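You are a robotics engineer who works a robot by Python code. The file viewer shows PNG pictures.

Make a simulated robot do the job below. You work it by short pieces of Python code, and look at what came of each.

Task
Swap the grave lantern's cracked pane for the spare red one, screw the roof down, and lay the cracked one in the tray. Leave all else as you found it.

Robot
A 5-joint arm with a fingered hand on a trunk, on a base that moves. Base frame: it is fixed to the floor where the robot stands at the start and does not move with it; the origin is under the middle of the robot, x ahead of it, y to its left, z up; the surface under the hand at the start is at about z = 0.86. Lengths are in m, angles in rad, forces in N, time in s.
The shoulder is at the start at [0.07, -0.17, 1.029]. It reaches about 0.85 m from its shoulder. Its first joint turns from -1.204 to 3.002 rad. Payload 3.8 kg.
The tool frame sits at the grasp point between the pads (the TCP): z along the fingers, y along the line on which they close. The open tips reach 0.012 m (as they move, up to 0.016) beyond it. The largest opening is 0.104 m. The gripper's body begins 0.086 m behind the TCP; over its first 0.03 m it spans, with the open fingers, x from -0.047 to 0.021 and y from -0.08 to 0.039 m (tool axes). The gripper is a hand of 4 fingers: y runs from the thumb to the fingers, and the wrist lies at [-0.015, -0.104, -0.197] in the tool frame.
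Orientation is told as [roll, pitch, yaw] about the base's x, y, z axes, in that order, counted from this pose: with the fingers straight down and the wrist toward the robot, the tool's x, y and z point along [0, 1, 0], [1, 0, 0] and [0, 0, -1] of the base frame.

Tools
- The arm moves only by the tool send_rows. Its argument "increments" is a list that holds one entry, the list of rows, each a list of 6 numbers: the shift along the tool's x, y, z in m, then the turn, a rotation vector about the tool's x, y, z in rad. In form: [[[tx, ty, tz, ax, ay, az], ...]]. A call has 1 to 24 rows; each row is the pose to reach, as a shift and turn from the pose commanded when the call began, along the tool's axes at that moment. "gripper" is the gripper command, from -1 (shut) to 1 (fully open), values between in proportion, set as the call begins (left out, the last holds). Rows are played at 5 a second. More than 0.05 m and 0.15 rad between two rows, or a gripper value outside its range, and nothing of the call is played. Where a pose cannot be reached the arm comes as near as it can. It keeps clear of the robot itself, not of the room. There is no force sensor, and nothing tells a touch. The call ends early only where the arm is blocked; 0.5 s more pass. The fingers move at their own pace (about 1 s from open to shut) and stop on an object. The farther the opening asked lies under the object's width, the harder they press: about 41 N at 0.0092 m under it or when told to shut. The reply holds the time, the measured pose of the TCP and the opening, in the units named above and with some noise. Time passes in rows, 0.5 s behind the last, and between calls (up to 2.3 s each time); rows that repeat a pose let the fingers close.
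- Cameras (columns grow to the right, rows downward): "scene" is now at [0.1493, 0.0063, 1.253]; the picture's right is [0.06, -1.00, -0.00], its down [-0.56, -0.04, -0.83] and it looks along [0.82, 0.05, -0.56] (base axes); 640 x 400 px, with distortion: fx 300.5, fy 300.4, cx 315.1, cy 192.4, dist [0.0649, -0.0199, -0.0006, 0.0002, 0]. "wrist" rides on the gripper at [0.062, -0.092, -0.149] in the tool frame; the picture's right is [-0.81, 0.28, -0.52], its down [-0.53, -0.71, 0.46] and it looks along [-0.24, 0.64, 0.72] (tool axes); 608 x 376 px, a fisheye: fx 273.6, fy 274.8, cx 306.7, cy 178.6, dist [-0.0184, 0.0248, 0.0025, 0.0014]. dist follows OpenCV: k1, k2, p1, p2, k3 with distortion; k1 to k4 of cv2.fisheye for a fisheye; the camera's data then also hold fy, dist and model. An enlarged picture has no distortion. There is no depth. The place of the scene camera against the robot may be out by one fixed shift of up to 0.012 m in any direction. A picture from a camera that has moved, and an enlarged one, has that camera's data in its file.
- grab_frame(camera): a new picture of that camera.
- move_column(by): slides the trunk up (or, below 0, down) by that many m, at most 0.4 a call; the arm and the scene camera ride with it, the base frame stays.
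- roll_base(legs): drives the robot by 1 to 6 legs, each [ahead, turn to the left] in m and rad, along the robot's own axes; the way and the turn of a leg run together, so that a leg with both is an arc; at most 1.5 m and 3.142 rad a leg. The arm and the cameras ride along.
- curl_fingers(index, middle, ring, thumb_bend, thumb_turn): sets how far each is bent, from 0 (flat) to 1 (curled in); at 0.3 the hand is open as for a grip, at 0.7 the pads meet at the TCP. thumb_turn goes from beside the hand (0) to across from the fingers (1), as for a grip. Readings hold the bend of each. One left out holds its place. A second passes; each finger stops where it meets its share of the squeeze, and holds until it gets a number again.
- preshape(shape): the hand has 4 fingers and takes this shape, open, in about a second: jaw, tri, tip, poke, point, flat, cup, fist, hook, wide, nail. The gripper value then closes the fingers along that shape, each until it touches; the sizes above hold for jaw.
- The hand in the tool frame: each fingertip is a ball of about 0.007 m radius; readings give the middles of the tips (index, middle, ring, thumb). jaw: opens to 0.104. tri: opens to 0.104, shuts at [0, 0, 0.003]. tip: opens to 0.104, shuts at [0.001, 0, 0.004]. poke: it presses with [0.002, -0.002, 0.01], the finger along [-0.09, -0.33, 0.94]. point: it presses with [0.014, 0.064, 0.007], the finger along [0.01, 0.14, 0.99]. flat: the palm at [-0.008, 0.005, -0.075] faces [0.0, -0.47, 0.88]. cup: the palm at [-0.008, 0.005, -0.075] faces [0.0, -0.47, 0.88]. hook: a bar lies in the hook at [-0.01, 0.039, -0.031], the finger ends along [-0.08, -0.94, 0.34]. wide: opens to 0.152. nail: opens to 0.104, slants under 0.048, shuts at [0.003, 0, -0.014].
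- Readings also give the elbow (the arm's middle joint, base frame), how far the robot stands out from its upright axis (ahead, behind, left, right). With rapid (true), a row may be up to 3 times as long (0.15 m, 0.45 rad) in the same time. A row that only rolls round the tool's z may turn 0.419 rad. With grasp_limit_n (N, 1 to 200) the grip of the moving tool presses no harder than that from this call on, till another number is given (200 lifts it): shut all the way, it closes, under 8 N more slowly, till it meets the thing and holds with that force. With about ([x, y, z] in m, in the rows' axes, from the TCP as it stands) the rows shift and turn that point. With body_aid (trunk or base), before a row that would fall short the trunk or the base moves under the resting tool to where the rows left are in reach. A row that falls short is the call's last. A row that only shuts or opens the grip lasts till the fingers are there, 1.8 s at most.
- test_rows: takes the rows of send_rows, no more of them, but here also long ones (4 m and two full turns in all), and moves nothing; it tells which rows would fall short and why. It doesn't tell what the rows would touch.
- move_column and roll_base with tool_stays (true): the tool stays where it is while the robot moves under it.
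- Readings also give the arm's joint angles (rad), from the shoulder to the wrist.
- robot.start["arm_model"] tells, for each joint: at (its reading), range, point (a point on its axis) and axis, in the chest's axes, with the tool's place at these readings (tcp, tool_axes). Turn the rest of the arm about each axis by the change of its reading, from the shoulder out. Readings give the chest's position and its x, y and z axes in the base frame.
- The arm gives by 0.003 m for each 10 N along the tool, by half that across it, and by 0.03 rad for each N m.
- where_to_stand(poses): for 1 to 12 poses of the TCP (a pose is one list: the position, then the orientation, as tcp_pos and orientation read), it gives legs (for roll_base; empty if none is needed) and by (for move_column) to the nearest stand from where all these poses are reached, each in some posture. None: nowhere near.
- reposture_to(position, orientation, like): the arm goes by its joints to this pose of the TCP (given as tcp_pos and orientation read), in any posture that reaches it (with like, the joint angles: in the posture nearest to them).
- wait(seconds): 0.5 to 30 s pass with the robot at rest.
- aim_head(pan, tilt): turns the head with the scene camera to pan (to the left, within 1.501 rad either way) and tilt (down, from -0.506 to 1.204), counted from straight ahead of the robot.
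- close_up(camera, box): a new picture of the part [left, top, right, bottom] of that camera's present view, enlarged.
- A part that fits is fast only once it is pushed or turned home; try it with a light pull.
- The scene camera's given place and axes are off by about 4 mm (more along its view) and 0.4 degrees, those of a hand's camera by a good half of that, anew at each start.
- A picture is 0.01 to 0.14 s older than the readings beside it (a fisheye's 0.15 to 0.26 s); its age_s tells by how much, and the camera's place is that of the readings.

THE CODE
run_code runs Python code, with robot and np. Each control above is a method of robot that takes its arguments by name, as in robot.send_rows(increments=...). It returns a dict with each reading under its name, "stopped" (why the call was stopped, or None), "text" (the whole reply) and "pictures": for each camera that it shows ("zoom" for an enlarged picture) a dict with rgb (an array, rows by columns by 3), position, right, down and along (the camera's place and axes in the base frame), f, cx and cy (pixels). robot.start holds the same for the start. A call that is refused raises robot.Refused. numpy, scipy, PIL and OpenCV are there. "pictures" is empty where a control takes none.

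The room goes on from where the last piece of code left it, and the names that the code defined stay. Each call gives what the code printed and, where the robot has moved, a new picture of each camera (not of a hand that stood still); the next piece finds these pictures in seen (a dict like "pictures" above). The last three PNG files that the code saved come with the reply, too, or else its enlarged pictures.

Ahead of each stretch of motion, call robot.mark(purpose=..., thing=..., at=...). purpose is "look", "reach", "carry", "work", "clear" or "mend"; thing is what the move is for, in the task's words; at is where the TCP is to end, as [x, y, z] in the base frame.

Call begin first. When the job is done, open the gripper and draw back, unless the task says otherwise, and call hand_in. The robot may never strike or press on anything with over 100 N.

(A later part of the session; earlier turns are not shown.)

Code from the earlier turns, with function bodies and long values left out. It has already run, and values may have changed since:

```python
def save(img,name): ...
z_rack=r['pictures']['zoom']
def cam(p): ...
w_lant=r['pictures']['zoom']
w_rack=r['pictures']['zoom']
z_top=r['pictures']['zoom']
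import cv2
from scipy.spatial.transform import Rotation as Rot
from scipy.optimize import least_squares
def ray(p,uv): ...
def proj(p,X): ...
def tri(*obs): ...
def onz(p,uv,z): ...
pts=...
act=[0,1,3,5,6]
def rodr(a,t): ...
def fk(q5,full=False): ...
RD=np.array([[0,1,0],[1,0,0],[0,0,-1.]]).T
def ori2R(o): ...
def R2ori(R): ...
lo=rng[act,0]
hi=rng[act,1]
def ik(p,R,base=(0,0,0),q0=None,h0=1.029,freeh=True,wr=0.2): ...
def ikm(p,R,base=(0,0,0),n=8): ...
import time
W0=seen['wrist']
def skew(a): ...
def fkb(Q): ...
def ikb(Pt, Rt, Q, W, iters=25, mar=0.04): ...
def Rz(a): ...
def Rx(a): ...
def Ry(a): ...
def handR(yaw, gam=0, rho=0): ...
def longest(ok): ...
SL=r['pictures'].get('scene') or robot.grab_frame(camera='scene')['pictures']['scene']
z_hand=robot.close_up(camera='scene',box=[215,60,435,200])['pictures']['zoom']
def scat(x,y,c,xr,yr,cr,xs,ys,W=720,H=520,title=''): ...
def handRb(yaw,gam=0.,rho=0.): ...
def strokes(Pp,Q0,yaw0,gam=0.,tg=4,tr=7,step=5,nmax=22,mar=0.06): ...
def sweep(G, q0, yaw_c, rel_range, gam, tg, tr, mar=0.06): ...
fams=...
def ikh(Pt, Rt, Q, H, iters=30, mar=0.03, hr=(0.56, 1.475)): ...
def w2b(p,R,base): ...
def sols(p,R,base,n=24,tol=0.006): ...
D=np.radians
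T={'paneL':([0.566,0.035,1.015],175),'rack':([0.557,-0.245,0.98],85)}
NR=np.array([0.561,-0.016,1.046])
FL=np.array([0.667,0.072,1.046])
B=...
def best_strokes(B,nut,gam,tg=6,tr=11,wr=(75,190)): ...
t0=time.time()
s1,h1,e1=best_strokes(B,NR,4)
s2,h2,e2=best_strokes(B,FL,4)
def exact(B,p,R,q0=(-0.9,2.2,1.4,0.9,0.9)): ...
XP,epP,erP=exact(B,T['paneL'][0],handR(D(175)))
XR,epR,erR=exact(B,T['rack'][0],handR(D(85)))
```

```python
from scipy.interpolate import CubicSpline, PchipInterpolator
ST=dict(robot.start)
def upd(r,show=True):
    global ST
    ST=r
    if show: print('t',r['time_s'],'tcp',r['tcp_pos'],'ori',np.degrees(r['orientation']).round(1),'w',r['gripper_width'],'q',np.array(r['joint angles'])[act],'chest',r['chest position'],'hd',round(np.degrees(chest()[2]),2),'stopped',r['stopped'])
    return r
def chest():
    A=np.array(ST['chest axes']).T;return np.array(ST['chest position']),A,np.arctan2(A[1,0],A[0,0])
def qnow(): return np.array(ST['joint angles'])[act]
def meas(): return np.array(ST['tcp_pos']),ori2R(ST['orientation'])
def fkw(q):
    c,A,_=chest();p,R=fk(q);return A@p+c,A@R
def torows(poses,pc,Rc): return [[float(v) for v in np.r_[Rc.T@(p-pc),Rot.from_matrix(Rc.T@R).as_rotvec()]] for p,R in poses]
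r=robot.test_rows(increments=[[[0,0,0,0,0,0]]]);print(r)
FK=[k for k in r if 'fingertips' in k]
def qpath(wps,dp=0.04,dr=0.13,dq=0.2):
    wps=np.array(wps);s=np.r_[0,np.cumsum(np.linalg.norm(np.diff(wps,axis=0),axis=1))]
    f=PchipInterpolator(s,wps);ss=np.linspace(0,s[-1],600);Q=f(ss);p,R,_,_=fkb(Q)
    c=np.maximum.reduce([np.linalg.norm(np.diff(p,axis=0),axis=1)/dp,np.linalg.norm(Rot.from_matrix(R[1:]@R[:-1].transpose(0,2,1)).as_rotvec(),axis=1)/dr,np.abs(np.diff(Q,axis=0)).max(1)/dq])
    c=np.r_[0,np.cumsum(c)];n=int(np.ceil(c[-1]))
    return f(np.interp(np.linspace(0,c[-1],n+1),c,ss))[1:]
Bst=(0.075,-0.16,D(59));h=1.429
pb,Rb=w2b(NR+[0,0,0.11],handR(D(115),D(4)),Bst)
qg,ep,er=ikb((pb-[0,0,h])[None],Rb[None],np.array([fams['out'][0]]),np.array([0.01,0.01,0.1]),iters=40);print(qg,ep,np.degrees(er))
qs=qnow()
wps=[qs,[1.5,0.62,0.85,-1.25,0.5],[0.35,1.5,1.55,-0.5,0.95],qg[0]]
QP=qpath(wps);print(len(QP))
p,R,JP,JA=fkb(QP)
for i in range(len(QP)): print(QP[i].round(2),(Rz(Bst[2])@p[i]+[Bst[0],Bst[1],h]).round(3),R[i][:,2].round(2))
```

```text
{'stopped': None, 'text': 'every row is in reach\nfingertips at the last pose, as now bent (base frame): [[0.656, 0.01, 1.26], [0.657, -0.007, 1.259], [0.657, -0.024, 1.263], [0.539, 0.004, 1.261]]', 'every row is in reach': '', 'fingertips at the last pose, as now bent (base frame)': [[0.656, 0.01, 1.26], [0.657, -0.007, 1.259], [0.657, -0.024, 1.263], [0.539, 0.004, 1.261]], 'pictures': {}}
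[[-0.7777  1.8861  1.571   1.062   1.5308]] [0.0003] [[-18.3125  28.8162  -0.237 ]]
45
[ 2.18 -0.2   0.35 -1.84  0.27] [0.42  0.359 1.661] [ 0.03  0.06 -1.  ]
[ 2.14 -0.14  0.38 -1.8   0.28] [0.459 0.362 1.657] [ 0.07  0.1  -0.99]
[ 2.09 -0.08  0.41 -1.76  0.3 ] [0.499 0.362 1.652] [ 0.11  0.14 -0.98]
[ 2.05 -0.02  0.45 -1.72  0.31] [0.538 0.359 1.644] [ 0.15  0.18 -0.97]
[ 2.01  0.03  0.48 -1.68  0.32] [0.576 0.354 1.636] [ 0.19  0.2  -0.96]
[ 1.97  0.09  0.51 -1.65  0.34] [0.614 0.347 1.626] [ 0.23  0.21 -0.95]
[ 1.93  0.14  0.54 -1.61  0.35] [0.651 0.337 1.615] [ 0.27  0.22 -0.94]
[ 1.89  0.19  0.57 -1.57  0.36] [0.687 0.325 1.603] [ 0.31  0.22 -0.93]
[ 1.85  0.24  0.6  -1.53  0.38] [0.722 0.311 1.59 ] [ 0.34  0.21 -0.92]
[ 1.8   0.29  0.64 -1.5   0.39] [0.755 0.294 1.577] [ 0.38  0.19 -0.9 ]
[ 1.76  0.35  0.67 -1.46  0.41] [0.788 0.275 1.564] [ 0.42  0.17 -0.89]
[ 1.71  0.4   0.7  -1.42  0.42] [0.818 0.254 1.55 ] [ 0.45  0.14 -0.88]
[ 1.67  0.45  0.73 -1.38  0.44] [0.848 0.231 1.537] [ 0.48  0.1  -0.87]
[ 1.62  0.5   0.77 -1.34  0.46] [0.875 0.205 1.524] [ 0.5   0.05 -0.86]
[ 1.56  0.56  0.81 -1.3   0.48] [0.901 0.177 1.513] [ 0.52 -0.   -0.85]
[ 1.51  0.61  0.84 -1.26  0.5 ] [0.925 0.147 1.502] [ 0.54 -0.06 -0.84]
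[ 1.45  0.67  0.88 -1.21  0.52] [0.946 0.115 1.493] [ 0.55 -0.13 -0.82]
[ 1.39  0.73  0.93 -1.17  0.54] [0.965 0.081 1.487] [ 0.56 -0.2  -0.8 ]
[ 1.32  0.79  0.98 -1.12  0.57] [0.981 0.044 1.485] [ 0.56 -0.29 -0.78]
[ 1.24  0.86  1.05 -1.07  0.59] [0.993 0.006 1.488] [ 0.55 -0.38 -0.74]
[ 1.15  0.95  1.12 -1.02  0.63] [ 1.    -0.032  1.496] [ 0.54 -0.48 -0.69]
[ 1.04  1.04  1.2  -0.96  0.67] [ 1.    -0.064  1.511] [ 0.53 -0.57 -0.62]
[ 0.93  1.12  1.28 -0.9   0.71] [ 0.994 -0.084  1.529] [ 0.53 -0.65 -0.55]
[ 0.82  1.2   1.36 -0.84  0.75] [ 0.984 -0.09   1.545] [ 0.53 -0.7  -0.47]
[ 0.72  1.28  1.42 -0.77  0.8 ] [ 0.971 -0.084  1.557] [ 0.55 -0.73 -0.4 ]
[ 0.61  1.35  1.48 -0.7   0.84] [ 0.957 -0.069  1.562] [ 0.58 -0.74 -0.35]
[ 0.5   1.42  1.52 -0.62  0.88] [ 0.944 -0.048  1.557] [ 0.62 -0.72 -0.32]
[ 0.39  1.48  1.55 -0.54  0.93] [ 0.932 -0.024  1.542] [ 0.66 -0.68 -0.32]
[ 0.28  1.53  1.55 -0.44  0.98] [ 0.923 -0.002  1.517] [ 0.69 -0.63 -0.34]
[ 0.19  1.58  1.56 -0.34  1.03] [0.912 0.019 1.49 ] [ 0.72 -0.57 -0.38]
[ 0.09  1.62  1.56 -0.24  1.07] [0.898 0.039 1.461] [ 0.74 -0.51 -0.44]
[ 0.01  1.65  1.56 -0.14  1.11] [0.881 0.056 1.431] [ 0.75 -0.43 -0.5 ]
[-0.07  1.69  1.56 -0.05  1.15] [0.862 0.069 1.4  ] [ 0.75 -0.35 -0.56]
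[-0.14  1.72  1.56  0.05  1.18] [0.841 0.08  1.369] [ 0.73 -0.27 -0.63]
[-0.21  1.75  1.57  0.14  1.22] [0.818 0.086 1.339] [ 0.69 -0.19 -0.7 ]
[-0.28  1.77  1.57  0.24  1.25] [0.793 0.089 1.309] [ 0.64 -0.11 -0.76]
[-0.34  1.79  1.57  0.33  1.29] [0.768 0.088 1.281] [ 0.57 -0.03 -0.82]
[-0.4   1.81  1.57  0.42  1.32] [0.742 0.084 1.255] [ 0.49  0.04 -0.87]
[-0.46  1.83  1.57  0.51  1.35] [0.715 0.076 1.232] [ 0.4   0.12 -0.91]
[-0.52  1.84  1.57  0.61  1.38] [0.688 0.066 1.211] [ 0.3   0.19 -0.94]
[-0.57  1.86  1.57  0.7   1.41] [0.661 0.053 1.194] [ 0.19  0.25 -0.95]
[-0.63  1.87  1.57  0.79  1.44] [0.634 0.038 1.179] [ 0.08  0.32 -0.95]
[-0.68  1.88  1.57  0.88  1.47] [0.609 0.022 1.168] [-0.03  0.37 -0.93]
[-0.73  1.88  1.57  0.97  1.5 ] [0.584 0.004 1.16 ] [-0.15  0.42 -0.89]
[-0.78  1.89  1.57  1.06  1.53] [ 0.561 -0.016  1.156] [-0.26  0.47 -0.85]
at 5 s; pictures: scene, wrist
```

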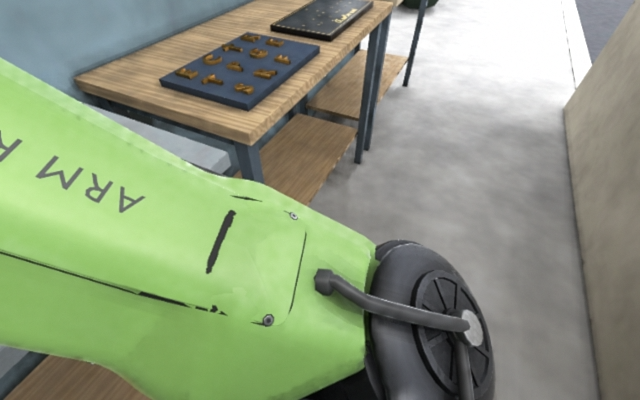

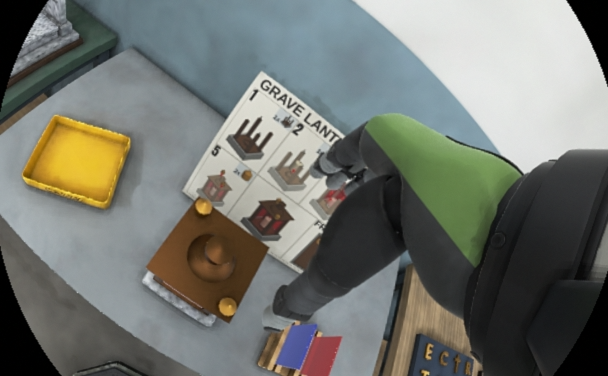

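```python
RR=np.radians(np.arange(-55,56,5))
def f3cost(G,gam,cen=-15,tg=6,tr=11):
    A=np.arctan2(G[:,1],G[:,0])
    E,EP,QS=sweep(G,[1.5,1.5,0.5,-1.5,0.],A+np.radians(cen),RR,np.radians(gam),tg,tr,mar=0.08)
    c=np.sqrt((E[...,0]/tg)**2+(E[...,1]/tr)**2+(E[...,2]/4)**2+(EP/0.0015)**2).max(0)
    return c,E,QS
for azd in(-75,-82,-90):
    rl=np.arange(0.80,0.895,0.01);zl=np.arange(0.04,-0.25,-0.02)
    Rr,Z=np.meshgrid(rl,zl);G=np.stack([Rr.ravel()*np.cos(D(azd)),Rr.ravel()*np.sin(D(azd)),Z.ravel()],1)
    c=np.min([f3cost(G,4,cen)[0] for cen in(-25,-18,-10,-3)],0).reshape(Z.shape)
    print('az',azd,'r',rl)
    for i,z in enumerate(zl): print(round(z,2),np.minimum(c[i],9).round(2))
```

```text
az -75 r [0.8  0.81 0.82 0.83 0.84 0.85 0.86 0.87 0.88 0.89]
0.04 [9.   9.   9.   4.65 2.12 2.3  2.48 2.67 2.86 3.05]
0.02 [9.   9.   9.   4.81 1.75 1.94 2.13 2.33 2.53 2.73]
0.0 [9.   9.   6.82 2.85 1.4  1.6  1.8  2.01 2.21 2.44]
-0.02 [9.   8.71 5.68 2.06 1.08 1.29 1.5  1.71 1.94 2.2 ]
-0.04 [9.   7.23 4.36 1.22 0.85 0.99 1.21 1.46 1.73 2.  ]
-0.06 [8.19 5.65 2.97 1.63 1.24 0.86 1.   1.28 1.55 1.82]
-0.08 [6.38 4.09 2.38 1.98 1.59 1.19 0.85 1.13 1.41 1.68]
-0.1 [4.7  3.1  2.69 2.28 1.88 1.48 1.07 1.02 1.26 1.5 ]
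-0.12 [3.77 3.36 2.95 2.54 2.12 1.71 1.31 0.9  1.09 1.34]
-0.14 [3.99 3.56 3.14 2.72 2.31 1.9  1.48 1.06 1.27 1.52]
-0.16 [4.14 3.71 3.29 2.87 2.45 2.02 1.61 1.31 1.46 1.72]
-0.18 [4.29 6.1  6.61 5.02 4.89 2.51 6.51 2.69 6.83 7.48]
-0.2 [7.43 7.35 6.97 7.   7.19 7.45 7.6  7.85 8.2  8.62]
-0.22 [8.64 8.19 8.33 8.38 8.53 8.67 8.91 9.   9.   9.  ]
-0.24 [9. 9. 9. 9. 9. 9. 9. 9. 9. 9.]
az -82 r [0.8  0.81 0.82 0.83 0.84 0.85 0.86 0.87 0.88 0.89]
0.04 [9.   9.   6.54 2.11 2.16 2.38 2.61 2.84 3.05 3.26]
0.02 [9.   9.   4.31 1.74 1.78 2.01 2.25 2.48 2.72 2.96]
0.0 [9.   8.65 3.21 1.24 1.42 1.67 1.91 2.16 2.41 2.66]
-0.02 [9.   7.22 1.88 0.84 1.1  1.36 1.61 1.87 2.12 2.38]
-0.04 [9.   5.15 1.4  1.03 0.82 1.08 1.34 1.61 1.87 2.14]
-0.06 [7.38 2.61 1.82 1.44 1.05 0.84 1.11 1.38 1.65 1.93]
-0.08 [4.19 2.58 2.19 1.79 1.4  1.   0.91 1.19 1.47 1.75]
-0.1 [3.31 2.9  2.5  2.09 1.69 1.28 0.89 1.03 1.32 1.6 ]
-0.12 [3.57 3.16 2.75 2.33 1.92 1.51 1.11 0.91 1.2  1.5 ]
-0.14 [3.77 3.35 2.94 2.52 2.1  1.69 1.27 0.85 1.12 1.41]
-0.16 [3.91 3.49 3.07 2.64 2.23 1.81 1.38 0.95 1.07 1.34]
-0.18 [3.99 3.56 3.14 2.72 2.29 1.87 2.07 4.96 5.56 5.06]
-0.2 [6.52 6.08 6.1  5.79 5.87 6.48 6.53 5.77 5.87 7.28]
-0.22 [7.6  7.39 7.49 7.71 8.19 6.33 6.25 8.65 8.8  9.  ]
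-0.24 [9. 9. 9. 9. 9. 9. 9. 9. 9. 9.]
az -90 r [0.8  0.81 0.82 0.83 0.84 0.85 0.86 0.87 0.88 0.89]
0.04 [4.94 2.41 2.16 2.19 2.41 2.64 2.86 3.1  3.33 3.58]
0.02 [4.19 2.02 1.74 1.76 2.   2.23 2.47 2.71 2.96 3.21]
0.0 [2.93 1.4  1.35 1.36 1.6  1.85 2.1  2.35 2.61 2.87]
-0.02 [1.4  1.05 0.87 1.11 1.34 1.58 1.82 2.06 2.3  2.56]
-0.04 [1.86 1.49 1.11 0.88 1.12 1.37 1.61 1.86 2.1  2.36]
-0.06 [2.28 1.89 1.5  1.12 0.88 1.14 1.4  1.66 1.93 2.19]
-0.08 [2.64 2.24 1.84 1.45 1.06 0.9  1.17 1.44 1.72 2.  ]
-0.1 [2.94 2.53 2.12 1.72 1.32 0.92 0.98 1.25 1.54 1.82]
-0.12 [3.18 2.77 2.36 1.95 1.53 1.13 0.81 1.1  1.39 1.68]
-0.14 [3.36 2.94 2.52 2.11 1.7  1.28 0.86 1.   1.28 1.58]
-0.16 [3.48 3.06 2.64 2.22 1.8  1.38 0.95 0.97 2.12 2.86]
-0.18 [3.85 3.7  3.64 3.65 5.01 4.25 5.22 5.65 5.89 5.94]
-0.2 [6.29 6.19 6.84 6.77 5.98 6.04 7.5  6.22 8.01 9.  ]
-0.22 [8.65 8.75 7.75 7.71 7.7  7.72 7.77 7.85 9.   9.  ]
-0.24 [8.49 8.33 8.19 8.08 9.   9.   9.   9.   9.   9.  ]
at 5 s; pictures: none, as the robot has not moved
```

```python
def legs_to(x,y,H,back=False):
    c,A,h=chest();d=np.array([x,y])-c[:2];a=np.arctan2(d[1],d[0])+(np.pi if back else 0);L=np.linalg.norm(d)*(-1 if back else 1)
    w=lambda t:float((t+np.pi)%(2*np.pi)-np.pi)
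    return [[0.0,w(a-h)],[float(L),0.0],[0.0,w(H-a)]]
def aim(X):
    c,A,h=chest();d=A.T@(np.array(X)-c);pan=np.arctan2(d[1],d[0]);tilt=np.arctan2(0.235-d[2],np.hypot(d[0],d[1])-0.14)
    return upd(robot.aim_head(pan=float(np.clip(pan,-1.5,1.5)),tilt=float(np.clip(tilt,-0.5,1.2))),False)
robot.mark(purpose='reach',thing='far roof finial',at=[0.667,0.072,1.046])
lg=legs_to(-0.056,0.523,D(50));print(lg)
r=upd(robot.roll_base(legs=lg));print(r['text'])
aim([0.62,0.05,0.98])
z1=robot.close_up(camera='scene',box=[255,130,375,230])['pictures']['zoom'];print(cam(z1))
```

```text
[[0.0, 1.6797530478549199], [0.5260192486972316, 0.0], [0.0, -0.8070884218577556]]
t 14.7 tcp [0.3264, 0.9788, 1.2633] ori [ 0.   0.  49.7] w 0.1038 q [ 2.217 -0.258  0.312 -1.883  0.258] chest [-0.0559, 0.5216, 1.0297] hd 49.72 stopped None
time_s: 14.7
tcp_pos: [0.3264, 0.9788, 1.2633]
orientation: [0.0, 0.0, 0.867]
gripper_width: 0.1038
shape: jaw
bend: [0.3, 0.3, 0.3, 0.3, 0.97]
fingertips: [[0.0067, 0.058, 0.0028], [-0.0111, 0.0585, 0.0037], [-0.0273, 0.0592, -0.0005], [-0.0002, -0.0588, 0.0018]]
joint angles: [2.217, -0.258, 0.0, 0.312, 0.0, -1.883, 0.258]
elbow: [0.2092, 0.7067, 1.2495]
trunk travel left (down, up): [-0.482, 0.458]
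robot x, y, heading: [-0.0512, 0.5216, 0.868]
stands out: [0.675, 0.272, 0.309, 0.309]
chest position: [-0.0559, 0.5216, 1.0297]
chest axes: [[0.6465, 0.7629, -0.0001], [-0.7629, 0.6465, -0.0002], [-0.0001, 0.0002, 1.0]]
head pan, tilt: [-1.201, 0.801]
{'position': array([0.0615, 0.4995, 1.2738]), 'right': array([-0.5706, -0.8213,  0.    ]), 'down': array([-0.3166,  0.2199, -0.9227]), 'along': array([ 0.7578, -0.5265, -0.3855]), 'f': 1194.7, 'cx': 320.2, 'cy': 247.3, 'age_s': 0.027}
at 16 s; pictures: scene, wrist, 039_zoom.png
```

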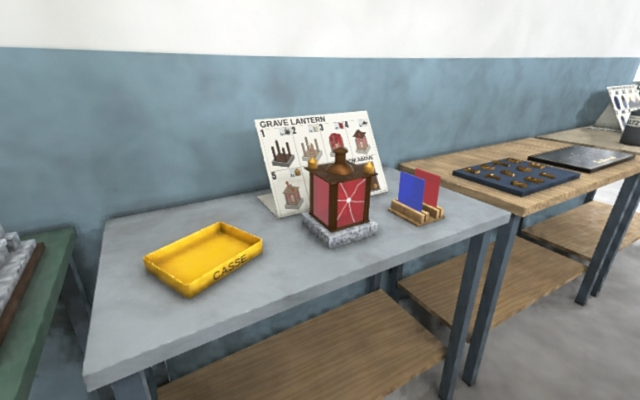

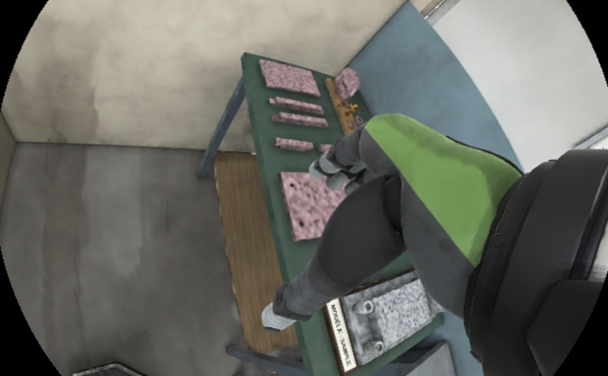

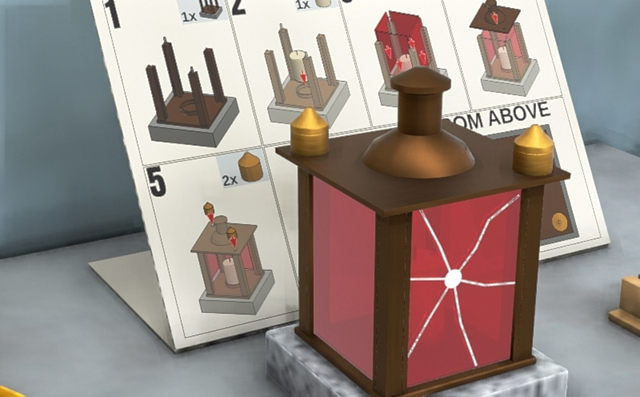

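```python
S1=seen['scene']
z1_top=robot.close_up(camera='scene',box=[292,130,398,196])['pictures']['zoom'];print(cam(z1_top))
z1_rack=robot.close_up(camera='scene',box=[365,162,471,228])['pictures']['zoom'];print(cam(z1_rack))
z1_tray=robot.close_up(camera='scene',box=[135,212,275,302])['pictures']['zoom'];print(cam(z1_tray))
```

```text
{'position': array([0.0615, 0.4995, 1.2738]), 'right': array([-0.5706, -0.8213,  0.    ]), 'down': array([-0.3166,  0.2199, -0.9227]), 'along': array([ 0.7578, -0.5265, -0.3855]), 'f': 1812.2, 'cx': 140.9, 'cy': 374.8, 'age_s': 0.027}
{'position': array([0.0615, 0.4995, 1.2738]), 'right': array([-0.5706, -0.8213,  0.    ]), 'down': array([-0.3166,  0.2199, -0.9227]), 'along': array([ 0.7578, -0.5265, -0.3855]), 'f': 1812.2, 'cx': -293.0, 'cy': 182.6, 'age_s': 0.027}
{'position': array([0.0615, 0.4995, 1.2738]), 'right': array([-0.5706, -0.8213,  0.    ]), 'down': array([-0.3166,  0.2199, -0.9227]), 'along': array([ 0.7578, -0.5265, -0.3855]), 'f': 1333.7, 'cx': 800.1, 'cy': -85.9, 'age_s': 0.027}
at 16 s; pictures: 041_zoom.png, 042_zoom.png, 043_zoom.png
```

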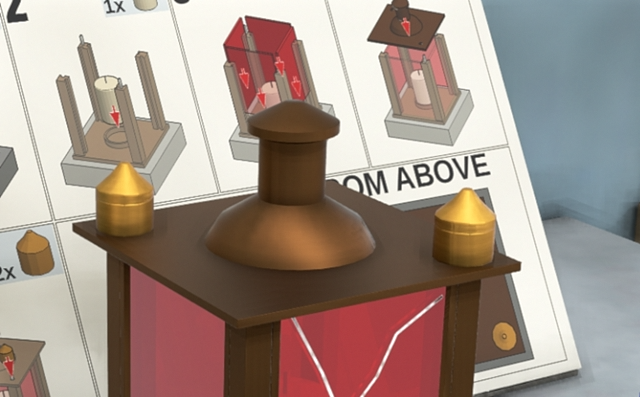

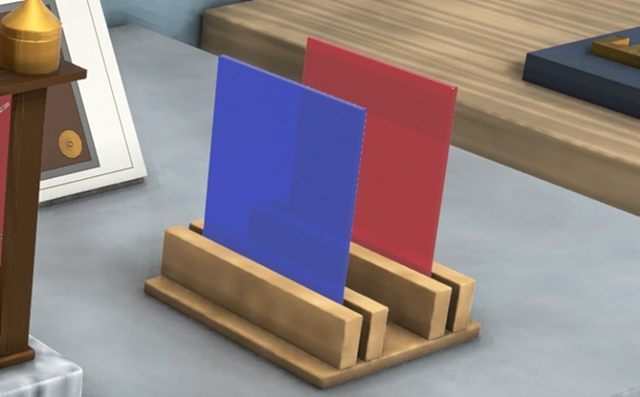

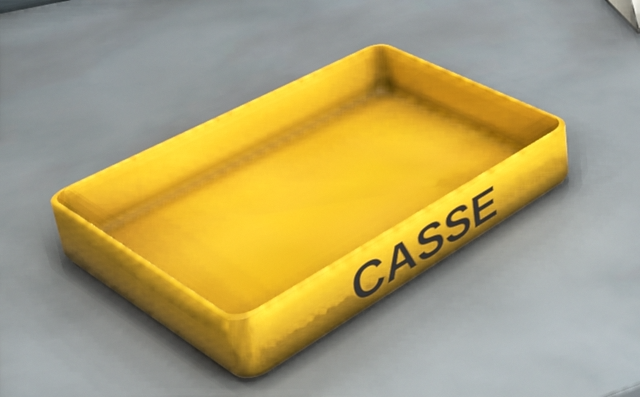

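```python
OBS=[]   # (pic, kind, heading, name, uv, sigma_px)
def add(pic,kind,hd,d,sig=1.5):
    for k,uv in d.items(): OBS.append((cam(pic),kind,hd,k,np.array(uv,float),sig))
add(z_top,'s',0,{k:v[0] for k,v in pts.items() if k!='FL'})
add(w_lant,'w',0,{k:v[1] for k,v in pts.items()})
H1=chest()[2]
add(z1_top,'s',H1,{'finFL':(124.5,163.5),'finNR':(466,189),'chim':(294,101),'FL':(73,222.5),'NL':(236,319.5),'NR':(521,262)})
add(z_rack,'s',0,{'blueN':(314,127),'blueF':(278,36),'rackNL':(222,328),'rackNR':(436,348)})
add(w_rack,'w',0,{'blueN':(303,481),'blueF':(385,206),'redN':(441,556),'redF':(501,278),'rackNL':(97,457),'rackNR':(322,573)},2)
add(z1_rack,'s',H1,{'blueN':(364,109),'blueF':(221,56),'redN':(455,87),'redF':(310,38),'rackNL':(322,381),'rackNR':(480,324)})
FIX={}
for k,tp,uv in[('t_th',[-0.0002,-0.0588,0.0018],(264,381)),('t_mid',[-0.0111,0.0585,0.0037],(291,363)),('t_ring',[-0.0273,0.0592,-0.0005],(319,355))]:
    FIX[k]=np.array([0.5988,0.0029,1.2625])+RD@np.array(tp);add(z_hand,'s',0,{k:uv},2.5)
CAL=np.zeros(15)
def corr(p,kind,hd,c=None):
    c=CAL if c is None else c
    M=np.array([p['right'],p['down'],p['along']],float).T
    U,_,Vt=np.linalg.svd(M);M=U@Vt
    if kind=='s': pos=p['position']+M@c[0:3]+Rz(hd)@c[6:9];M2=M@Rot.from_rotvec(c[3:6]).as_matrix()
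    else: pos=p['position']+M@c[9:12];M2=M@Rot.from_rotvec(c[12:15]).as_matrix()
    q=dict(p);q.update(position=pos,right=M2[:,0],down=M2[:,1],along=M2[:,2]);return q
def lantern_pts(L):
    cx,cy,yw,hs,zr,d,zn,zc=L;R=Rz(yw);f=lambda x,y,z:R@np.array([x,y,0])+np.array([cx,cy,z])
    return {'NL':f(-hs,hs,zr),'NR':f(-hs,-hs,zr),'FR':f(hs,-hs,zr),'FL':f(hs,hs,zr),'finFL':f(d,d,zr+zn),'finNR':f(-d,-d,zr+zn),'chim':f(0,0,zr+zc)}
LP=np.array([0.615,0.03,D(-5),0.067,1.035,0.049,0.031,0.062]);PT={}
def ba(show=True):
    global CAL,LP,PT
    ln=lantern_pts(LP);names=sorted({o[3] for o in OBS if o[3] not in ln and o[3] not in FIX and sum(p[3]==o[3] for p in OBS)>1})
    ob=[o for o in OBS if o[3] in ln or o[3] in FIX or o[3] in names]
    x0=np.r_[CAL,LP,np.concatenate([PT[n] if n in PT else tri(*[(o[0],o[4]) for o in OBS if o[3]==n])[0] for n in names])]
    sg=np.r_[0.003,0.003,0.005,[D(0.35)]*3,[0.007]*3,0.002,0.002,0.003,[D(0.25)]*3]
    def f(x):
        Pn=lantern_pts(x[15:23]);Pn.update(FIX);Pn.update({n:x[23+3*i:26+3*i] for i,n in enumerate(names)})
        r=[];cache={}
        for pic,kind,hd,n,uv,s in ob:
            key=(tuple(pic['position']),pic['cx'],pic['cy'])
            if key not in cache: cache[key]=corr(pic,kind,hd,x[:15])
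            q=cache[key];dist=np.linalg.norm(Pn[n]-q['position']);se=np.hypot(s,pic['f']*0.0004/dist)
            r.append((proj(q,Pn[n])[0]-uv)/se)
        return np.r_[np.concatenate(r),x[:15]/sg]
    s=least_squares(f,x0,x_scale=0.001,loss='soft_l1',f_scale=2);x=s.x;CAL=x[:15];LP=x[15:23]
    PT=lantern_pts(LP);PT.update({n:x[23+3*i:26+3*i] for i,n in enumerate(names)})
    if show:
        sd=np.sqrt(np.diag(np.linalg.inv(s.jac.T@s.jac)))
        print('rms',np.sqrt(np.mean(s.fun**2)),'cal s',CAL[:3],np.degrees(CAL[3:6]),CAL[6:9],'w',CAL[9:12],np.degrees(CAL[12:15]));print('L',LP,np.degrees(LP[2]),'sd',sd[15:23])
        for n in PT: print(n,PT[n])
        rr_=s.fun[:2*len(ob)].reshape(-1,2);print([(o[3],o[1],r.round(1)) for o,r in zip(ob,rr_) if np.abs(r).max()>2])
ba()
```

```text
rms 0.6642981399383809 cal s [0.004  0.0001 0.003 ] [ 0.061   0.0683 -0.0361] [-0.0035 -0.0044 -0.003 ] w [ 0.0014 -0.0001 -0.0003] [-0.1451 -0.091   0.2197]
L [ 0.6178  0.0269 -0.0983  0.0675  1.0298  0.0504  0.0289  0.0602] -5.629591009245359 sd [0.0029 0.0009 0.0044 0.0004 0.0014 0.0003 0.0005 0.0006]
NL [0.5572 0.1007 1.0298]
NR [ 0.544  -0.0337  1.0298]
FR [ 0.6784 -0.0469  1.0298]
FL [0.6916 0.0874 1.0298]
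finFL [0.6729 0.0721 1.0587]
finNR [ 0.5627 -0.0183  1.0587]
chim [0.6178 0.0269 1.0901]
blueF [ 0.6048 -0.1918  0.989 ]
blueN [ 0.5171 -0.1837  0.9899]
rackNL [ 0.5034 -0.1622  0.8649]
rackNR [ 0.4947 -0.272   0.8669]
redF [ 0.5996 -0.252   0.9882]
redN [ 0.5121 -0.2442  0.9895]
[('rackNR', 'w', array([-2.7, -1. ]))]
at 16 s; pictures: none, as the robot has not moved
```

```python
GRIP=np.array([-0.002,0,0.005])   # point of the nut's axis between the tips, tool frame
def ikw(pts_,yaws,q0,gam=0.,tg=6,tr=11,h=None,off=None,base=None,rho=0.,mar=0.05,wy=0.1):
    """world points of tool-point off, yaws -> joint path, poses (world) ; continuation from q0"""
    c,A,hd=chest()
    if base is not None: c=np.array([base[0],base[1],c[2]]);A=Rz(base[2])
    if h is not None: c=np.array([c[0],c[1],h])
    off=np.zeros(3) if off is None else off
    W=np.array([0.06/tg,0.06/tr,wy]);q=np.array(q0,float)[None];out=[]
    gam=np.broadcast_to(gam,len(yaws));rho=np.broadcast_to(rho,len(yaws))
    for i,(p,y) in enumerate(zip(pts_,yaws)):
        Rt=A.T@handR(y,gam[i],rho[i]);pt=A.T@(np.array(p)-c);Rg=Rt
        for k in range(3):
            q,ep,er=ikb((pt-Rg@off)[None],Rt[None],q,W,iters=25 if(i==0 and k==0) else 6,mar=mar);Rg=fk(q[0])[1]
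        pp,RR_=fk(q[0]);Rw=A@RR_
        out.append(dict(q=q[0].copy(),p=np.array(p)-Rw@off,R=Rw,ep=ep[0],er=np.degrees(er[0])))
    return out
def tilt(R):
    # yaw of closing line, gam (finger side low), rho
    y=R[:,1];yaw=np.arctan2(y[1],y[0]);gam=-np.arcsin(y[2]);M=handR(yaw,gam).T@R
    return np.degrees([yaw,gam,np.arctan2(M[0,2],M[2,2])])
nutFL=np.r_[PT['finFL'][:2],1.041]
for gam in(0,3):
  for y0,y1 in[(-100,0),(-95,5),(-90,10),(-90,0)]:
    best=None
    for h in np.arange(1.08,1.2,0.01):
        ys=D(np.linspace(y0,y1,11));o=ikw([nutFL]*11,ys,[1.0,1.5,0.5,-1.6,1.0],D(gam),h=h,off=GRIP)
        T_=np.array([tilt(a['R']) for a in o]);c=max(np.hypot(a['er'][0]/6,a['er'][1]/11)+a['ep']/0.002 for a in o)
        if best is None or c<best[0]: best=(c,h,T_,o)
    c,h,T_,o=best;print(gam,y0,y1,round(c,2),round(h,3),'gam',T_[:,1].round(1),'rho',T_[:,2].round(1),o[0]['q'].round(2),o[-1]['q'].round(2))
```

```text
0 -100 0 1.0 1.1 gam [-1.  -1.  -0.5  0.6  2.2  4.1  5.7  5.6  3.6  1.3 -0.5] rho [10.6  6.   1.9 -1.7 -4.2 -4.8 -2.7  1.1  3.1  2.1 -1.1] [ 1.01  1.51  0.67 -1.79  1.3 ] [ 1.98  1.5   0.49 -1.57 -0.75]
0 -95 5 0.9 1.09 gam [-1.2 -1.  -0.4  0.8  2.4  4.   4.8  3.7  1.7 -0.2 -1.5] rho [ 9.5  5.1  1.3 -1.8 -3.6 -3.3 -0.7  1.9  2.  -0.4 -4.2] [ 1.04  1.52  0.69 -1.78  1.2 ] [ 2.    1.49  0.52 -1.59 -0.85]
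0 -90 10 0.81 1.09 gam [-1.2 -0.8  0.1  1.5  3.2  4.6  4.5  2.8  0.7 -0.9 -1.9] rho [ 7.3  3.2 -0.4 -2.9 -3.8 -2.2  0.8  2.3  1.  -2.2 -6.3] [ 1.06  1.52  0.68 -1.76  1.09] [ 2.03  1.49  0.52 -1.6  -0.95]
0 -90 0 0.82 1.09 gam [-1.2 -0.8 -0.1  1.1  2.5  4.   4.8  4.1  2.3  0.5 -0.9] rho [ 7.3  3.5  0.3 -2.3 -3.7 -3.3 -1.   1.5  2.2  0.8 -2.2] [ 1.06  1.52  0.68 -1.76  1.09] [ 1.97  1.5   0.52 -1.58 -0.75]
3 -100 0 0.87 1.12 gam [2.1 2.1 2.6 3.5 4.9 6.6 7.8 7.6 5.8 3.8 2.3] rho [ 9.3  5.2  1.6 -1.5 -3.6 -4.  -2.1  1.   2.5  1.3 -1.7] [ 1.05  1.5   0.6  -1.76  1.28] [ 1.94  1.51  0.44 -1.54 -0.74]
3 -95 5 0.79 1.11 gam [1.9 2.1 2.7 3.7 5.1 6.5 7.  5.9 4.1 2.5 1.4] rho [ 8.3  4.5  1.1 -1.6 -3.1 -2.7 -0.5  1.5  1.3 -1.  -4.5] [ 1.08  1.51  0.62 -1.75  1.18] [ 1.96  1.5   0.46 -1.56 -0.84]
3 -90 10 0.68 1.11 gam [1.9 2.3 3.1 4.4 5.8 6.9 6.6 5.1 3.2 1.9 1.1] rho [ 6.3  2.7 -0.4 -2.5 -3.2 -1.7  0.7  1.7  0.3 -2.7 -6.5] [ 1.1   1.51  0.61 -1.73  1.08] [ 1.99  1.5   0.46 -1.57 -0.95]
3 -90 0 0.68 1.11 gam [1.9 2.3 2.9 4.  5.2 6.5 7.  6.2 4.7 3.1 1.9] rho [ 6.3  3.   0.2 -2.  -3.2 -2.7 -0.8  1.2  1.6  0.1 -2.7] [ 1.1   1.51  0.61 -1.73  1.08] [ 1.93  1.5   0.47 -1.56 -0.74]
at 16 s; pictures: none, as the robot has not moved
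```

```python
KEY='fingertips at the last pose, as now bent (base frame)'
def cmdpose():
    tips=np.array(ST['fingertips']);A=[];Bq=[]
    for s in[[1.3,1.3,1.3],[-1.31,-1.27,1.33],[1.29,-1.34,-1.28],[-1.33,1.32,-1.26],[0.0003,0.0004,-0.0002]]:
        r=robot.test_rows(increments=[[s+[0,0,0]]]);A.append(tips+s);Bq.append(np.array(r[KEY]))
    A=np.concatenate(A);Bq=np.concatenate(Bq);a=A.mean(0);b=Bq.mean(0)
    U,_,Vt=np.linalg.svd((Bq-b).T@(A-a));R=U@np.diag([1,1,np.linalg.det(U@Vt)])@Vt
    return b-R@a,R
def dpose(a,b): return (a[0]-b[0]).round(4),np.degrees(Rot.from_matrix(a[1]@b[1].T).as_rotvec()).round(2)
r=upd(robot.move_column(by=1.105-chest()[0][2]))
r=upd(robot.preshape(shape='tri'));print(r['bend'],r['fingertips'])
t0=time.time();CM=cmdpose();print(time.time()-t0,CM[0],dpose(CM,meas()),dpose(fkw(qnow()),meas()))
o=ikw([nutFL+[0,0,0.085]],[D(-88)],[1.0,1.5,0.6,-1.6,1.0],D(2),off=GRIP)[0];print(o['q'],tilt(o['R']),o['ep'])
QP=qpath([qnow(),[1.95,0.5,0.42,-1.85,0.3],[1.55,1.15,0.65,-1.8,0.55],o['q']],dp=0.047,dr=0.14);print(len(QP))
PS=[fkw(q) for q in QP]
for q,(p,R) in zip(QP,PS): print(q.round(2),p.round(3),tilt(R).round(0))
print(robot.test_rows(increments=[torows(PS[:24],*CM)])['text'])
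```

```text
t 17.4 tcp [0.3275, 0.9814, 1.3371] ori [ 0.   0.  49.7] w 0.1038 q [ 2.217 -0.258  0.312 -1.883  0.258] chest [-0.0577, 0.5214, 1.1048] hd 49.77 stopped None
t 18.3 tcp [0.3263, 0.9807, 1.3375] ori [ 0.   0.  49.7] w 0.102 q [ 2.217 -0.258  0.312 -1.881  0.258] chest [-0.0578, 0.5213, 1.1048] hd 49.77 stopped None
[0.31, 0.3, 0.93, 0.3, 0.97] [[0.0088, 0.0576, 0.0029], [-0.0101, 0.0596, 0.0043], [-0.0249, -0.0081, -0.0515], [-0.0002, -0.0588, 0.0018]]
2.9391233921051025 [0.3267 0.9804 1.338 ] (array([ 0.0004, -0.0003,  0.0005]), array([ 0.03, -0.01, -0.02])) (array([0.0001, 0.0001, 0.001 ]), array([ 0.1 , -0.07,  0.06]))
[ 1.1807  1.5611  0.8555 -1.7758  1.0921] [-88.5929  -1.7415  18.6316] 5.517385002747978e-05
26
[ 2.2  -0.18  0.32 -1.88  0.26] [0.37  0.963 1.336] [46.  1.  3.]
[ 2.17 -0.1   0.32 -1.88  0.26] [0.412 0.943 1.331] [43.  2.  5.]
[ 2.15 -0.02  0.33 -1.87  0.26] [0.453 0.921 1.324] [39.  3.  8.]
[ 2.13  0.05  0.34 -1.87  0.27] [0.492 0.897 1.313] [35.  4. 10.]
[ 2.1   0.13  0.35 -1.87  0.27] [0.529 0.871 1.301] [31.  5. 12.]
[ 2.07  0.2   0.36 -1.86  0.27] [0.563 0.843 1.286] [28.  7. 14.]
[ 2.05  0.28  0.38 -1.86  0.28] [0.596 0.813 1.27 ] [24.  8. 15.]
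[ 2.02  0.35  0.39 -1.86  0.29] [0.625 0.782 1.252] [20. 10. 17.]
[ 1.99  0.42  0.4  -1.85  0.29] [0.652 0.748 1.234] [16. 11. 17.]
[ 1.95  0.49  0.42 -1.85  0.3 ] [0.676 0.713 1.214] [12. 13. 18.]
[ 1.92  0.56  0.43 -1.85  0.31] [0.697 0.676 1.194] [ 7. 14. 18.]
[ 1.88  0.63  0.45 -1.84  0.32] [0.715 0.638 1.173] [ 2. 15. 18.]
[ 1.85  0.7   0.47 -1.84  0.34] [0.731 0.598 1.153] [-3. 17. 18.]
[ 1.81  0.77  0.5  -1.83  0.36] [0.743 0.557 1.134] [-8. 17. 18.]
[ 1.76  0.84  0.52 -1.83  0.39] [0.752 0.515 1.117] [-14.  18.  17.]
[ 1.72  0.91  0.55 -1.82  0.42] [0.758 0.471 1.101] [-20.  18.  16.]
[ 1.67  0.98  0.58 -1.81  0.45] [0.76  0.426 1.087] [-26.  18.  15.]
[ 1.62  1.05  0.61 -1.81  0.49] [0.759 0.381 1.076] [-32.  17.  13.]
[ 1.57  1.12  0.64 -1.8   0.53] [0.755 0.334 1.068] [-39.  16.  12.]
[ 1.52  1.19  0.67 -1.8   0.58] [0.748 0.288 1.064] [-46.  15.  11.]
[ 1.46  1.26  0.7  -1.79  0.64] [0.737 0.243 1.065] [-53.  13.  10.]
[ 1.41  1.33  0.73 -1.79  0.71] [0.725 0.199 1.07 ] [-61.  10.  10.]
[ 1.35  1.39  0.76 -1.78  0.8 ] [0.711 0.16  1.08 ] [-68.   7.  11.]
[ 1.29  1.45  0.79 -1.78  0.89] [0.698 0.125 1.094] [-75.   4.  13.]
[ 1.24  1.51  0.82 -1.78  0.99] [0.685 0.096 1.111] [-82.   1.  15.]
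[ 1.18  1.56  0.86 -1.78  1.09] [0.673 0.072 1.131] [-89.  -2.  19.]
every row is in reach
fingertips at the last pose, as now bent (base frame): [[0.722, 0.072, 1.089], [0.706, 0.067, 1.084], [0.663, 0.121, 1.139], [0.684, 0.182, 1.096]]
at 18 s; pictures: scene, wrist
```

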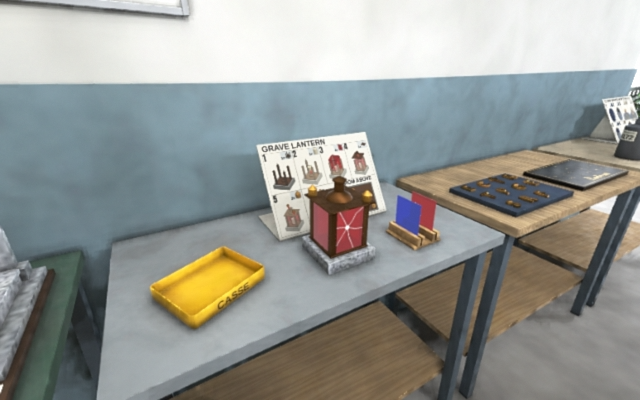

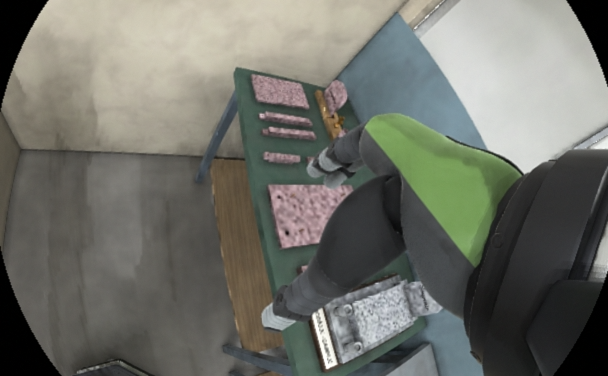

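```python
def check_rows(PS,CM):
    pr=CM
    for p,R in PS:
        dp=np.linalg.norm(p-pr[0]);dr=np.linalg.norm(Rot.from_matrix(pr[1].T@R).as_rotvec())
        assert dp<0.0499 and dr<0.1495,(dp,dr);pr=(p,R)
def go(PS,gripper=None,limit=None,test=True,show=True,fresh=False):
    global CM
    if fresh: CM=cmdpose()
    check_rows(PS,CM)
    n=int(np.ceil(len(PS)/24));parts=np.array_split(np.arange(len(PS)),n)
    for j,ix in enumerate(parts):
        rows=torows([PS[i] for i in ix],*CM)
        if test:
            t=robot.test_rows(increments=[rows])['text']
            if not t.startswith('every'): raise RuntimeError(t)
        kw={}
        if j==0 and gripper is not None: kw['gripper']=float(gripper)
        if j==0 and limit is not None: kw['grasp_limit_n']=float(limit)
        r=upd(robot.send_rows(increments=[rows],**kw),show and j==n-1)
        CM=PS[ix[-1]]
        if r['stopped']:
            print('STOPPED',r['stopped'],r['text']);CM=cmdpose();raise RuntimeError('stopped')
    if show: print('meas-cmd',dpose(meas(),CM),'tilt',tilt(meas()[1]).round(1))
    return r
gv=lambda w:2*w/0.104-1
QP=qpath([qnow(),[1.98,0.55,0.55,-1.88,0.28],[1.55,1.2,0.85,-1.85,0.55],o['q']],dp=0.048,dr=0.145);print(len(QP))
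PS=[fkw(q) for q in QP]
print(np.array([p for p,R in PS])[::3])
assert min(p[2] for p,R in PS)>1.115
robot.mark(purpose='reach',thing='far roof finial',at=[0.673,0.072,1.046])
r=go(PS,gripper=gv(0.042));print(r['bend'],r['fingertips'],r['pictures'].keys())
print(dpose(cmdpose(),CM))
wa=robot.close_up(camera='wrist',box=[190,130,410,350])['pictures']['zoom'];print(cam(wa))
sa=robot.close_up(camera='scene',box=[275,110,405,220])['pictures']['zoom'];print(cam(sa))
```

```text
25
[[0.3693 0.961  1.3439]
 [0.4913 0.8875 1.3403]
 [0.5962 0.7956 1.3112]
 [0.6769 0.6875 1.2654]
 [0.7303 0.5659 1.2136]
 [0.7537 0.4334 1.1667]
 [0.7437 0.2964 1.1286]
 [0.7083 0.1668 1.1083]
 [0.6731 0.0723 1.1313]]
Traceback (most recent call last):
  File "code25", line 30, in <module>
    assert min(p[2] for p,R in PS)>1.115
           ^^^^^^^^^^^^^^^^^^^^^^^^^^^^^
AssertionError
at 18 s; pictures: none, as the robot has not moved
```

```python
QP=qpath([qnow(),[1.98,0.55,0.58,-1.86,0.28],[1.58,1.2,0.95,-1.84,0.55],o['q']],dp=0.049,dr=0.147);print(len(QP))
PS=[fkw(q) for q in QP]
print(np.array([p for p,R in PS])[::2])
assert min(p[2] for p,R in PS)>1.122
robot.mark(purpose='reach',thing='far roof finial',at=[0.673,0.072,1.046])
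r=go(PS,gripper=gv(0.042));print(r['bend'],r['fingertips'],r['pictures'].keys())
print(dpose(cmdpose(),CM))
wa=robot.close_up(camera='wrist',box=[190,130,410,350])['pictures']['zoom'];print(cam(wa))
sa=robot.close_up(camera='scene',box=[275,110,405,220])['pictures']['zoom'];print(cam(sa))
```

```text
25
[[0.3692 0.9618 1.3437]
 [0.4516 0.9165 1.3453]
 [0.5279 0.8622 1.3358]
 [0.5958 0.7997 1.3172]
 [0.6534 0.7298 1.2917]
 [0.6991 0.653  1.2623]
 [0.7323 0.5693 1.2349]
 [0.7512 0.4801 1.2116]
 [0.7545 0.3883 1.1916]
 [0.7439 0.2973 1.1698]
 [0.7231 0.2099 1.1453]
 [0.6982 0.1348 1.1362]
 [0.6731 0.0723 1.1313]]
t 25.0 tcp [0.6757, 0.0708, 1.1304] ori [ 18.6  -1.9 -88.5] w 0.0426 q [ 1.18   1.562  0.853 -1.772  1.091] chest [-0.0576, 0.5212, 1.1048] hd 49.77 stopped None
meas-cmd (array([ 0.0026, -0.0015, -0.0009]), array([-0.21,  0.06,  0.07])) tilt [-88.5  -1.9  18.6]
[0.54, 0.54, 0.95, 0.53, 1.0] [[0.0091, 0.0279, 0.0043], [-0.0088, 0.0275, 0.0027], [-0.0251, -0.0071, -0.0548], [0.0004, -0.0294, 0.0028]] dict_keys([])
(array([ 0.0003, -0.0004,  0.0001]), array([ 0., -0.,  0.]))
{'position': array([0.6829, 0.1699, 1.2882]), 'right': array([-0.9266, -0.289 ,  0.2406]), 'down': array([-0.3757,  0.6838, -0.6255]), 'along': array([ 0.0163, -0.6699, -0.7422]), 'f': 609.5, 'cx': 324.8, 'cy': 124.4, 'age_s': 0.215}
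{'position': array([0.0617, 0.4994, 1.3492]), 'right': array([-0.5707, -0.8212,  0.0001]), 'down': array([-0.3167,  0.22  , -0.9227]), 'along': array([ 0.7577, -0.5266, -0.3856]), 'f': 1088.5, 'cx': 230.6, 'cy': 296.9, 'age_s': 0.044}
at 25 s; pictures: scene, wrist, 062_zoom.png, 063_zoom.png
```

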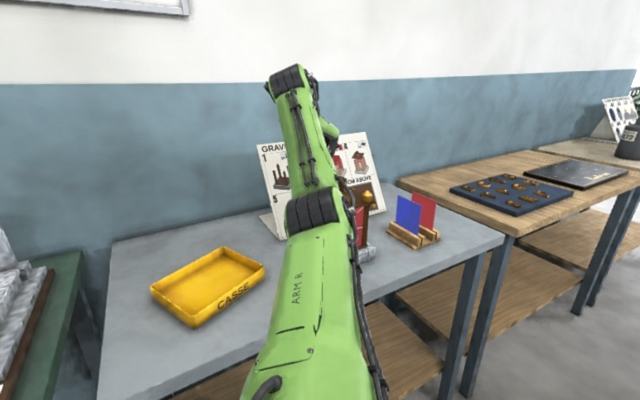

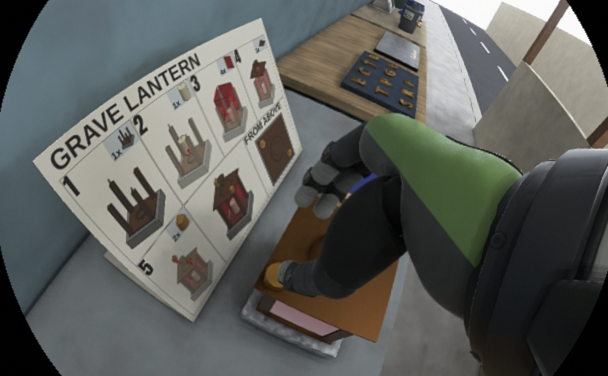

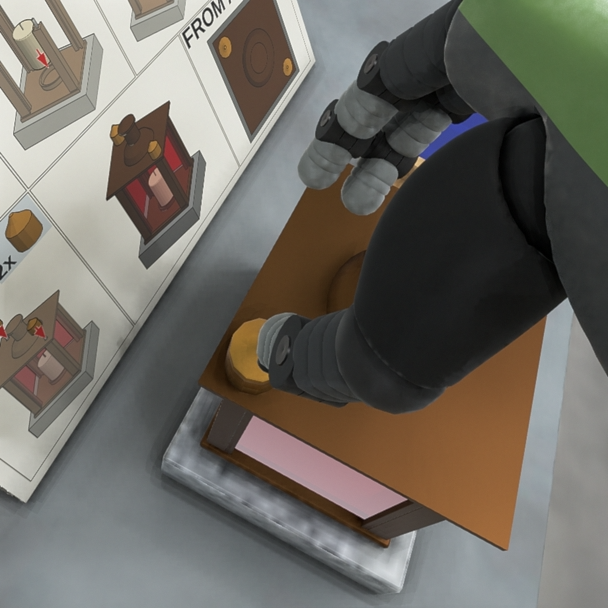

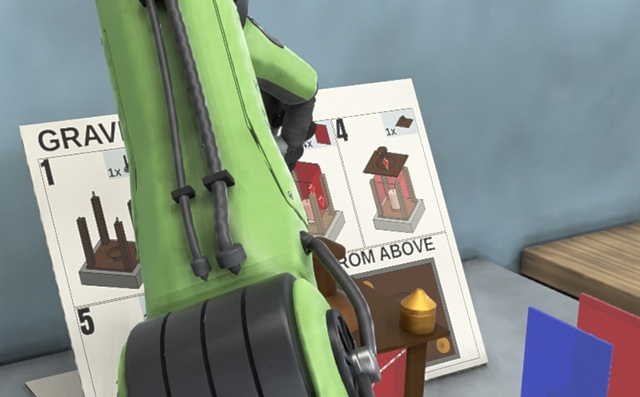

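```python
def camM(p):
    M=np.array([p['right'],p['down'],p['along']],float).T;U,_,Vt=np.linalg.svd(M);return U@Vt
def camtool(p,pose): return (pose[1].T@(p['position']-pose[0])).round(4),Rot.from_matrix(pose[1].T@camM(p)).as_rotvec().round(4)
print('start meas',camtool(W0,(np.array(robot.start['tcp_pos']),ori2R(robot.start['orientation']))),'cmd',camtool(W0,(np.array([0.5981,0.0039,1.2628]),RD)))
print('now meas',camtool(wa,meas()),'cmd',camtool(wa,CM),'fk',camtool(wa,fkw(qnow())))
for i in range(3):
    g=robot.grab_frame(camera='wrist');print({k:v for k,v in g.items() if k in('tcp_pos','time_s','orientation')},g['pictures']['wrist']['position'])
def draw(pic,kind,segs=(),dots=(),name='ov.png',hd=None,scale=1,ret=False):
    q=corr(cam(pic),kind,chest()[2] if hd is None else hd);im=pic['rgb'].copy()
    if scale!=1: im=cv2.resize(im,None,fx=scale,fy=scale,interpolation=cv2.INTER_CUBIC)
    S=lambda uv:(np.clip((uv+0.5)*scale-0.5,-3000,3000)*16).round().astype(np.int32)
    for s in segs: cv2.polylines(im,[S(proj(q,s))],False,(0,255,255),1,cv2.LINE_AA,4)
    for d in dots:
        u=S(proj(q,d))[0];cv2.circle(im,(int(u[0]),int(u[1])),32,(0,255,0),-1,cv2.LINE_AA,4)
    if ret: return im
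    save(im,name)
def circ(c,r,R=np.eye(3),n=37):
    t=np.linspace(0,2*np.pi,n);return np.array(c)+np.stack([r*np.cos(t),r*np.sin(t),0*t],1)@R.T
def lant_segs():
    s=[np.array([PT[k] for k in('NL','NR','FR','FL','NL')])]
    for k in('finFL','finNR'): s+=[circ(np.r_[PT[k][:2],LP[4]],0.012),circ(np.r_[PT[k][:2],LP[4]+0.017],0.012)]
    return s
def tipsw(pose=None):
    p,R=CM if pose is None else pose;return [p+R@np.array(t) for t in ST['fingertips']]
draw(wa,'w',lant_segs(),tipsw()+[PT['finFL']],scale=1.5)
```

```text
start meas (array([ 0.0619, -0.0946, -0.1489]), array([-0.5788,  0.8423,  2.4861])) cmd (array([ 0.0611, -0.0938, -0.1486]), array([-0.5806,  0.8418,  2.4865]))
now meas (array([ 0.0605, -0.0935, -0.1496]), array([-0.5828,  0.8431,  2.4891])) cmd (array([ 0.0626, -0.0926, -0.1475]), array([-0.5839,  0.8468,  2.4856])) fk (array([ 0.0625, -0.0933, -0.1481]), array([-0.5838,  0.8449,  2.487 ]))
{} [0.6829 0.1699 1.2882]
{} [0.6829 0.1699 1.2882]
{} [0.6829 0.1699 1.2882]
at 25 s; pictures: ov.png
```

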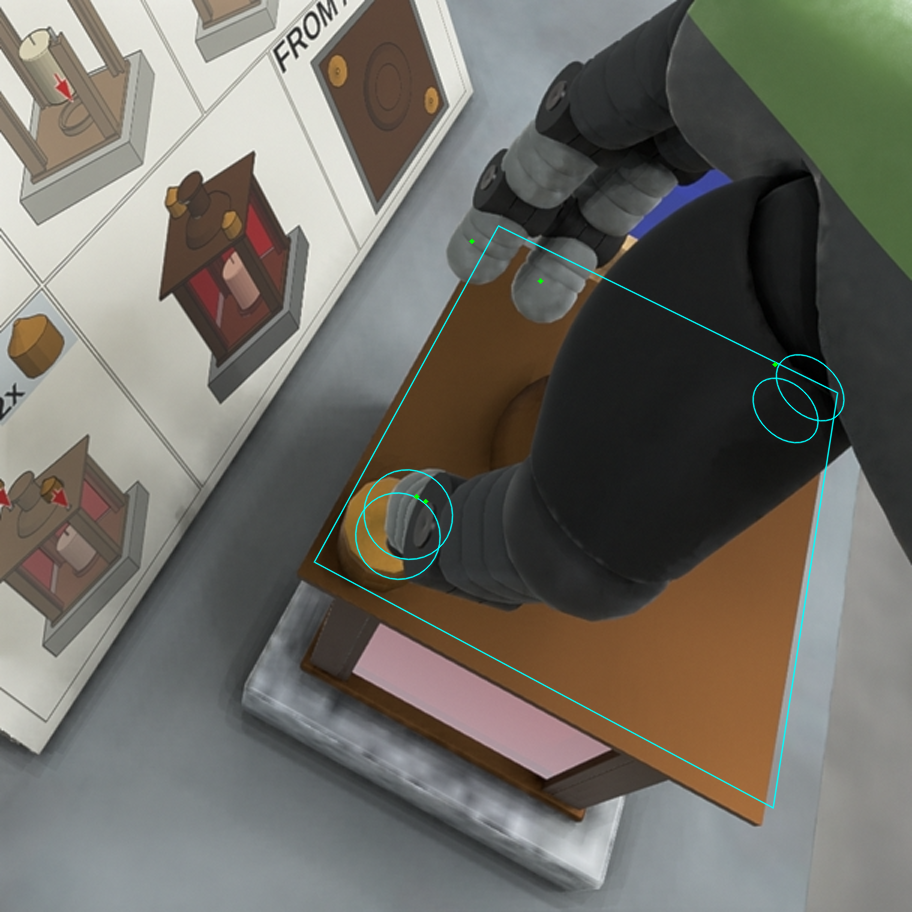

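```python
wb=robot.close_up(camera='wrist',box=[240,235,340,335])['pictures']['zoom']
wc=robot.close_up(camera='wrist',box=[315,275,415,375])['pictures']['zoom']
wd=robot.close_up(camera='wrist',box=[270,140,370,240])['pictures']['zoom']
for p in(wb,wc,wd): print(p['f'],p['cx'],p['cy'])
```

```text
1352.9 401.0 -282.1
1075.2 9.3 -394.6
1610.1 221.3 233.2
at 25 s; pictures: 068_zoom.png, 069_zoom.png, 070_zoom.png
```

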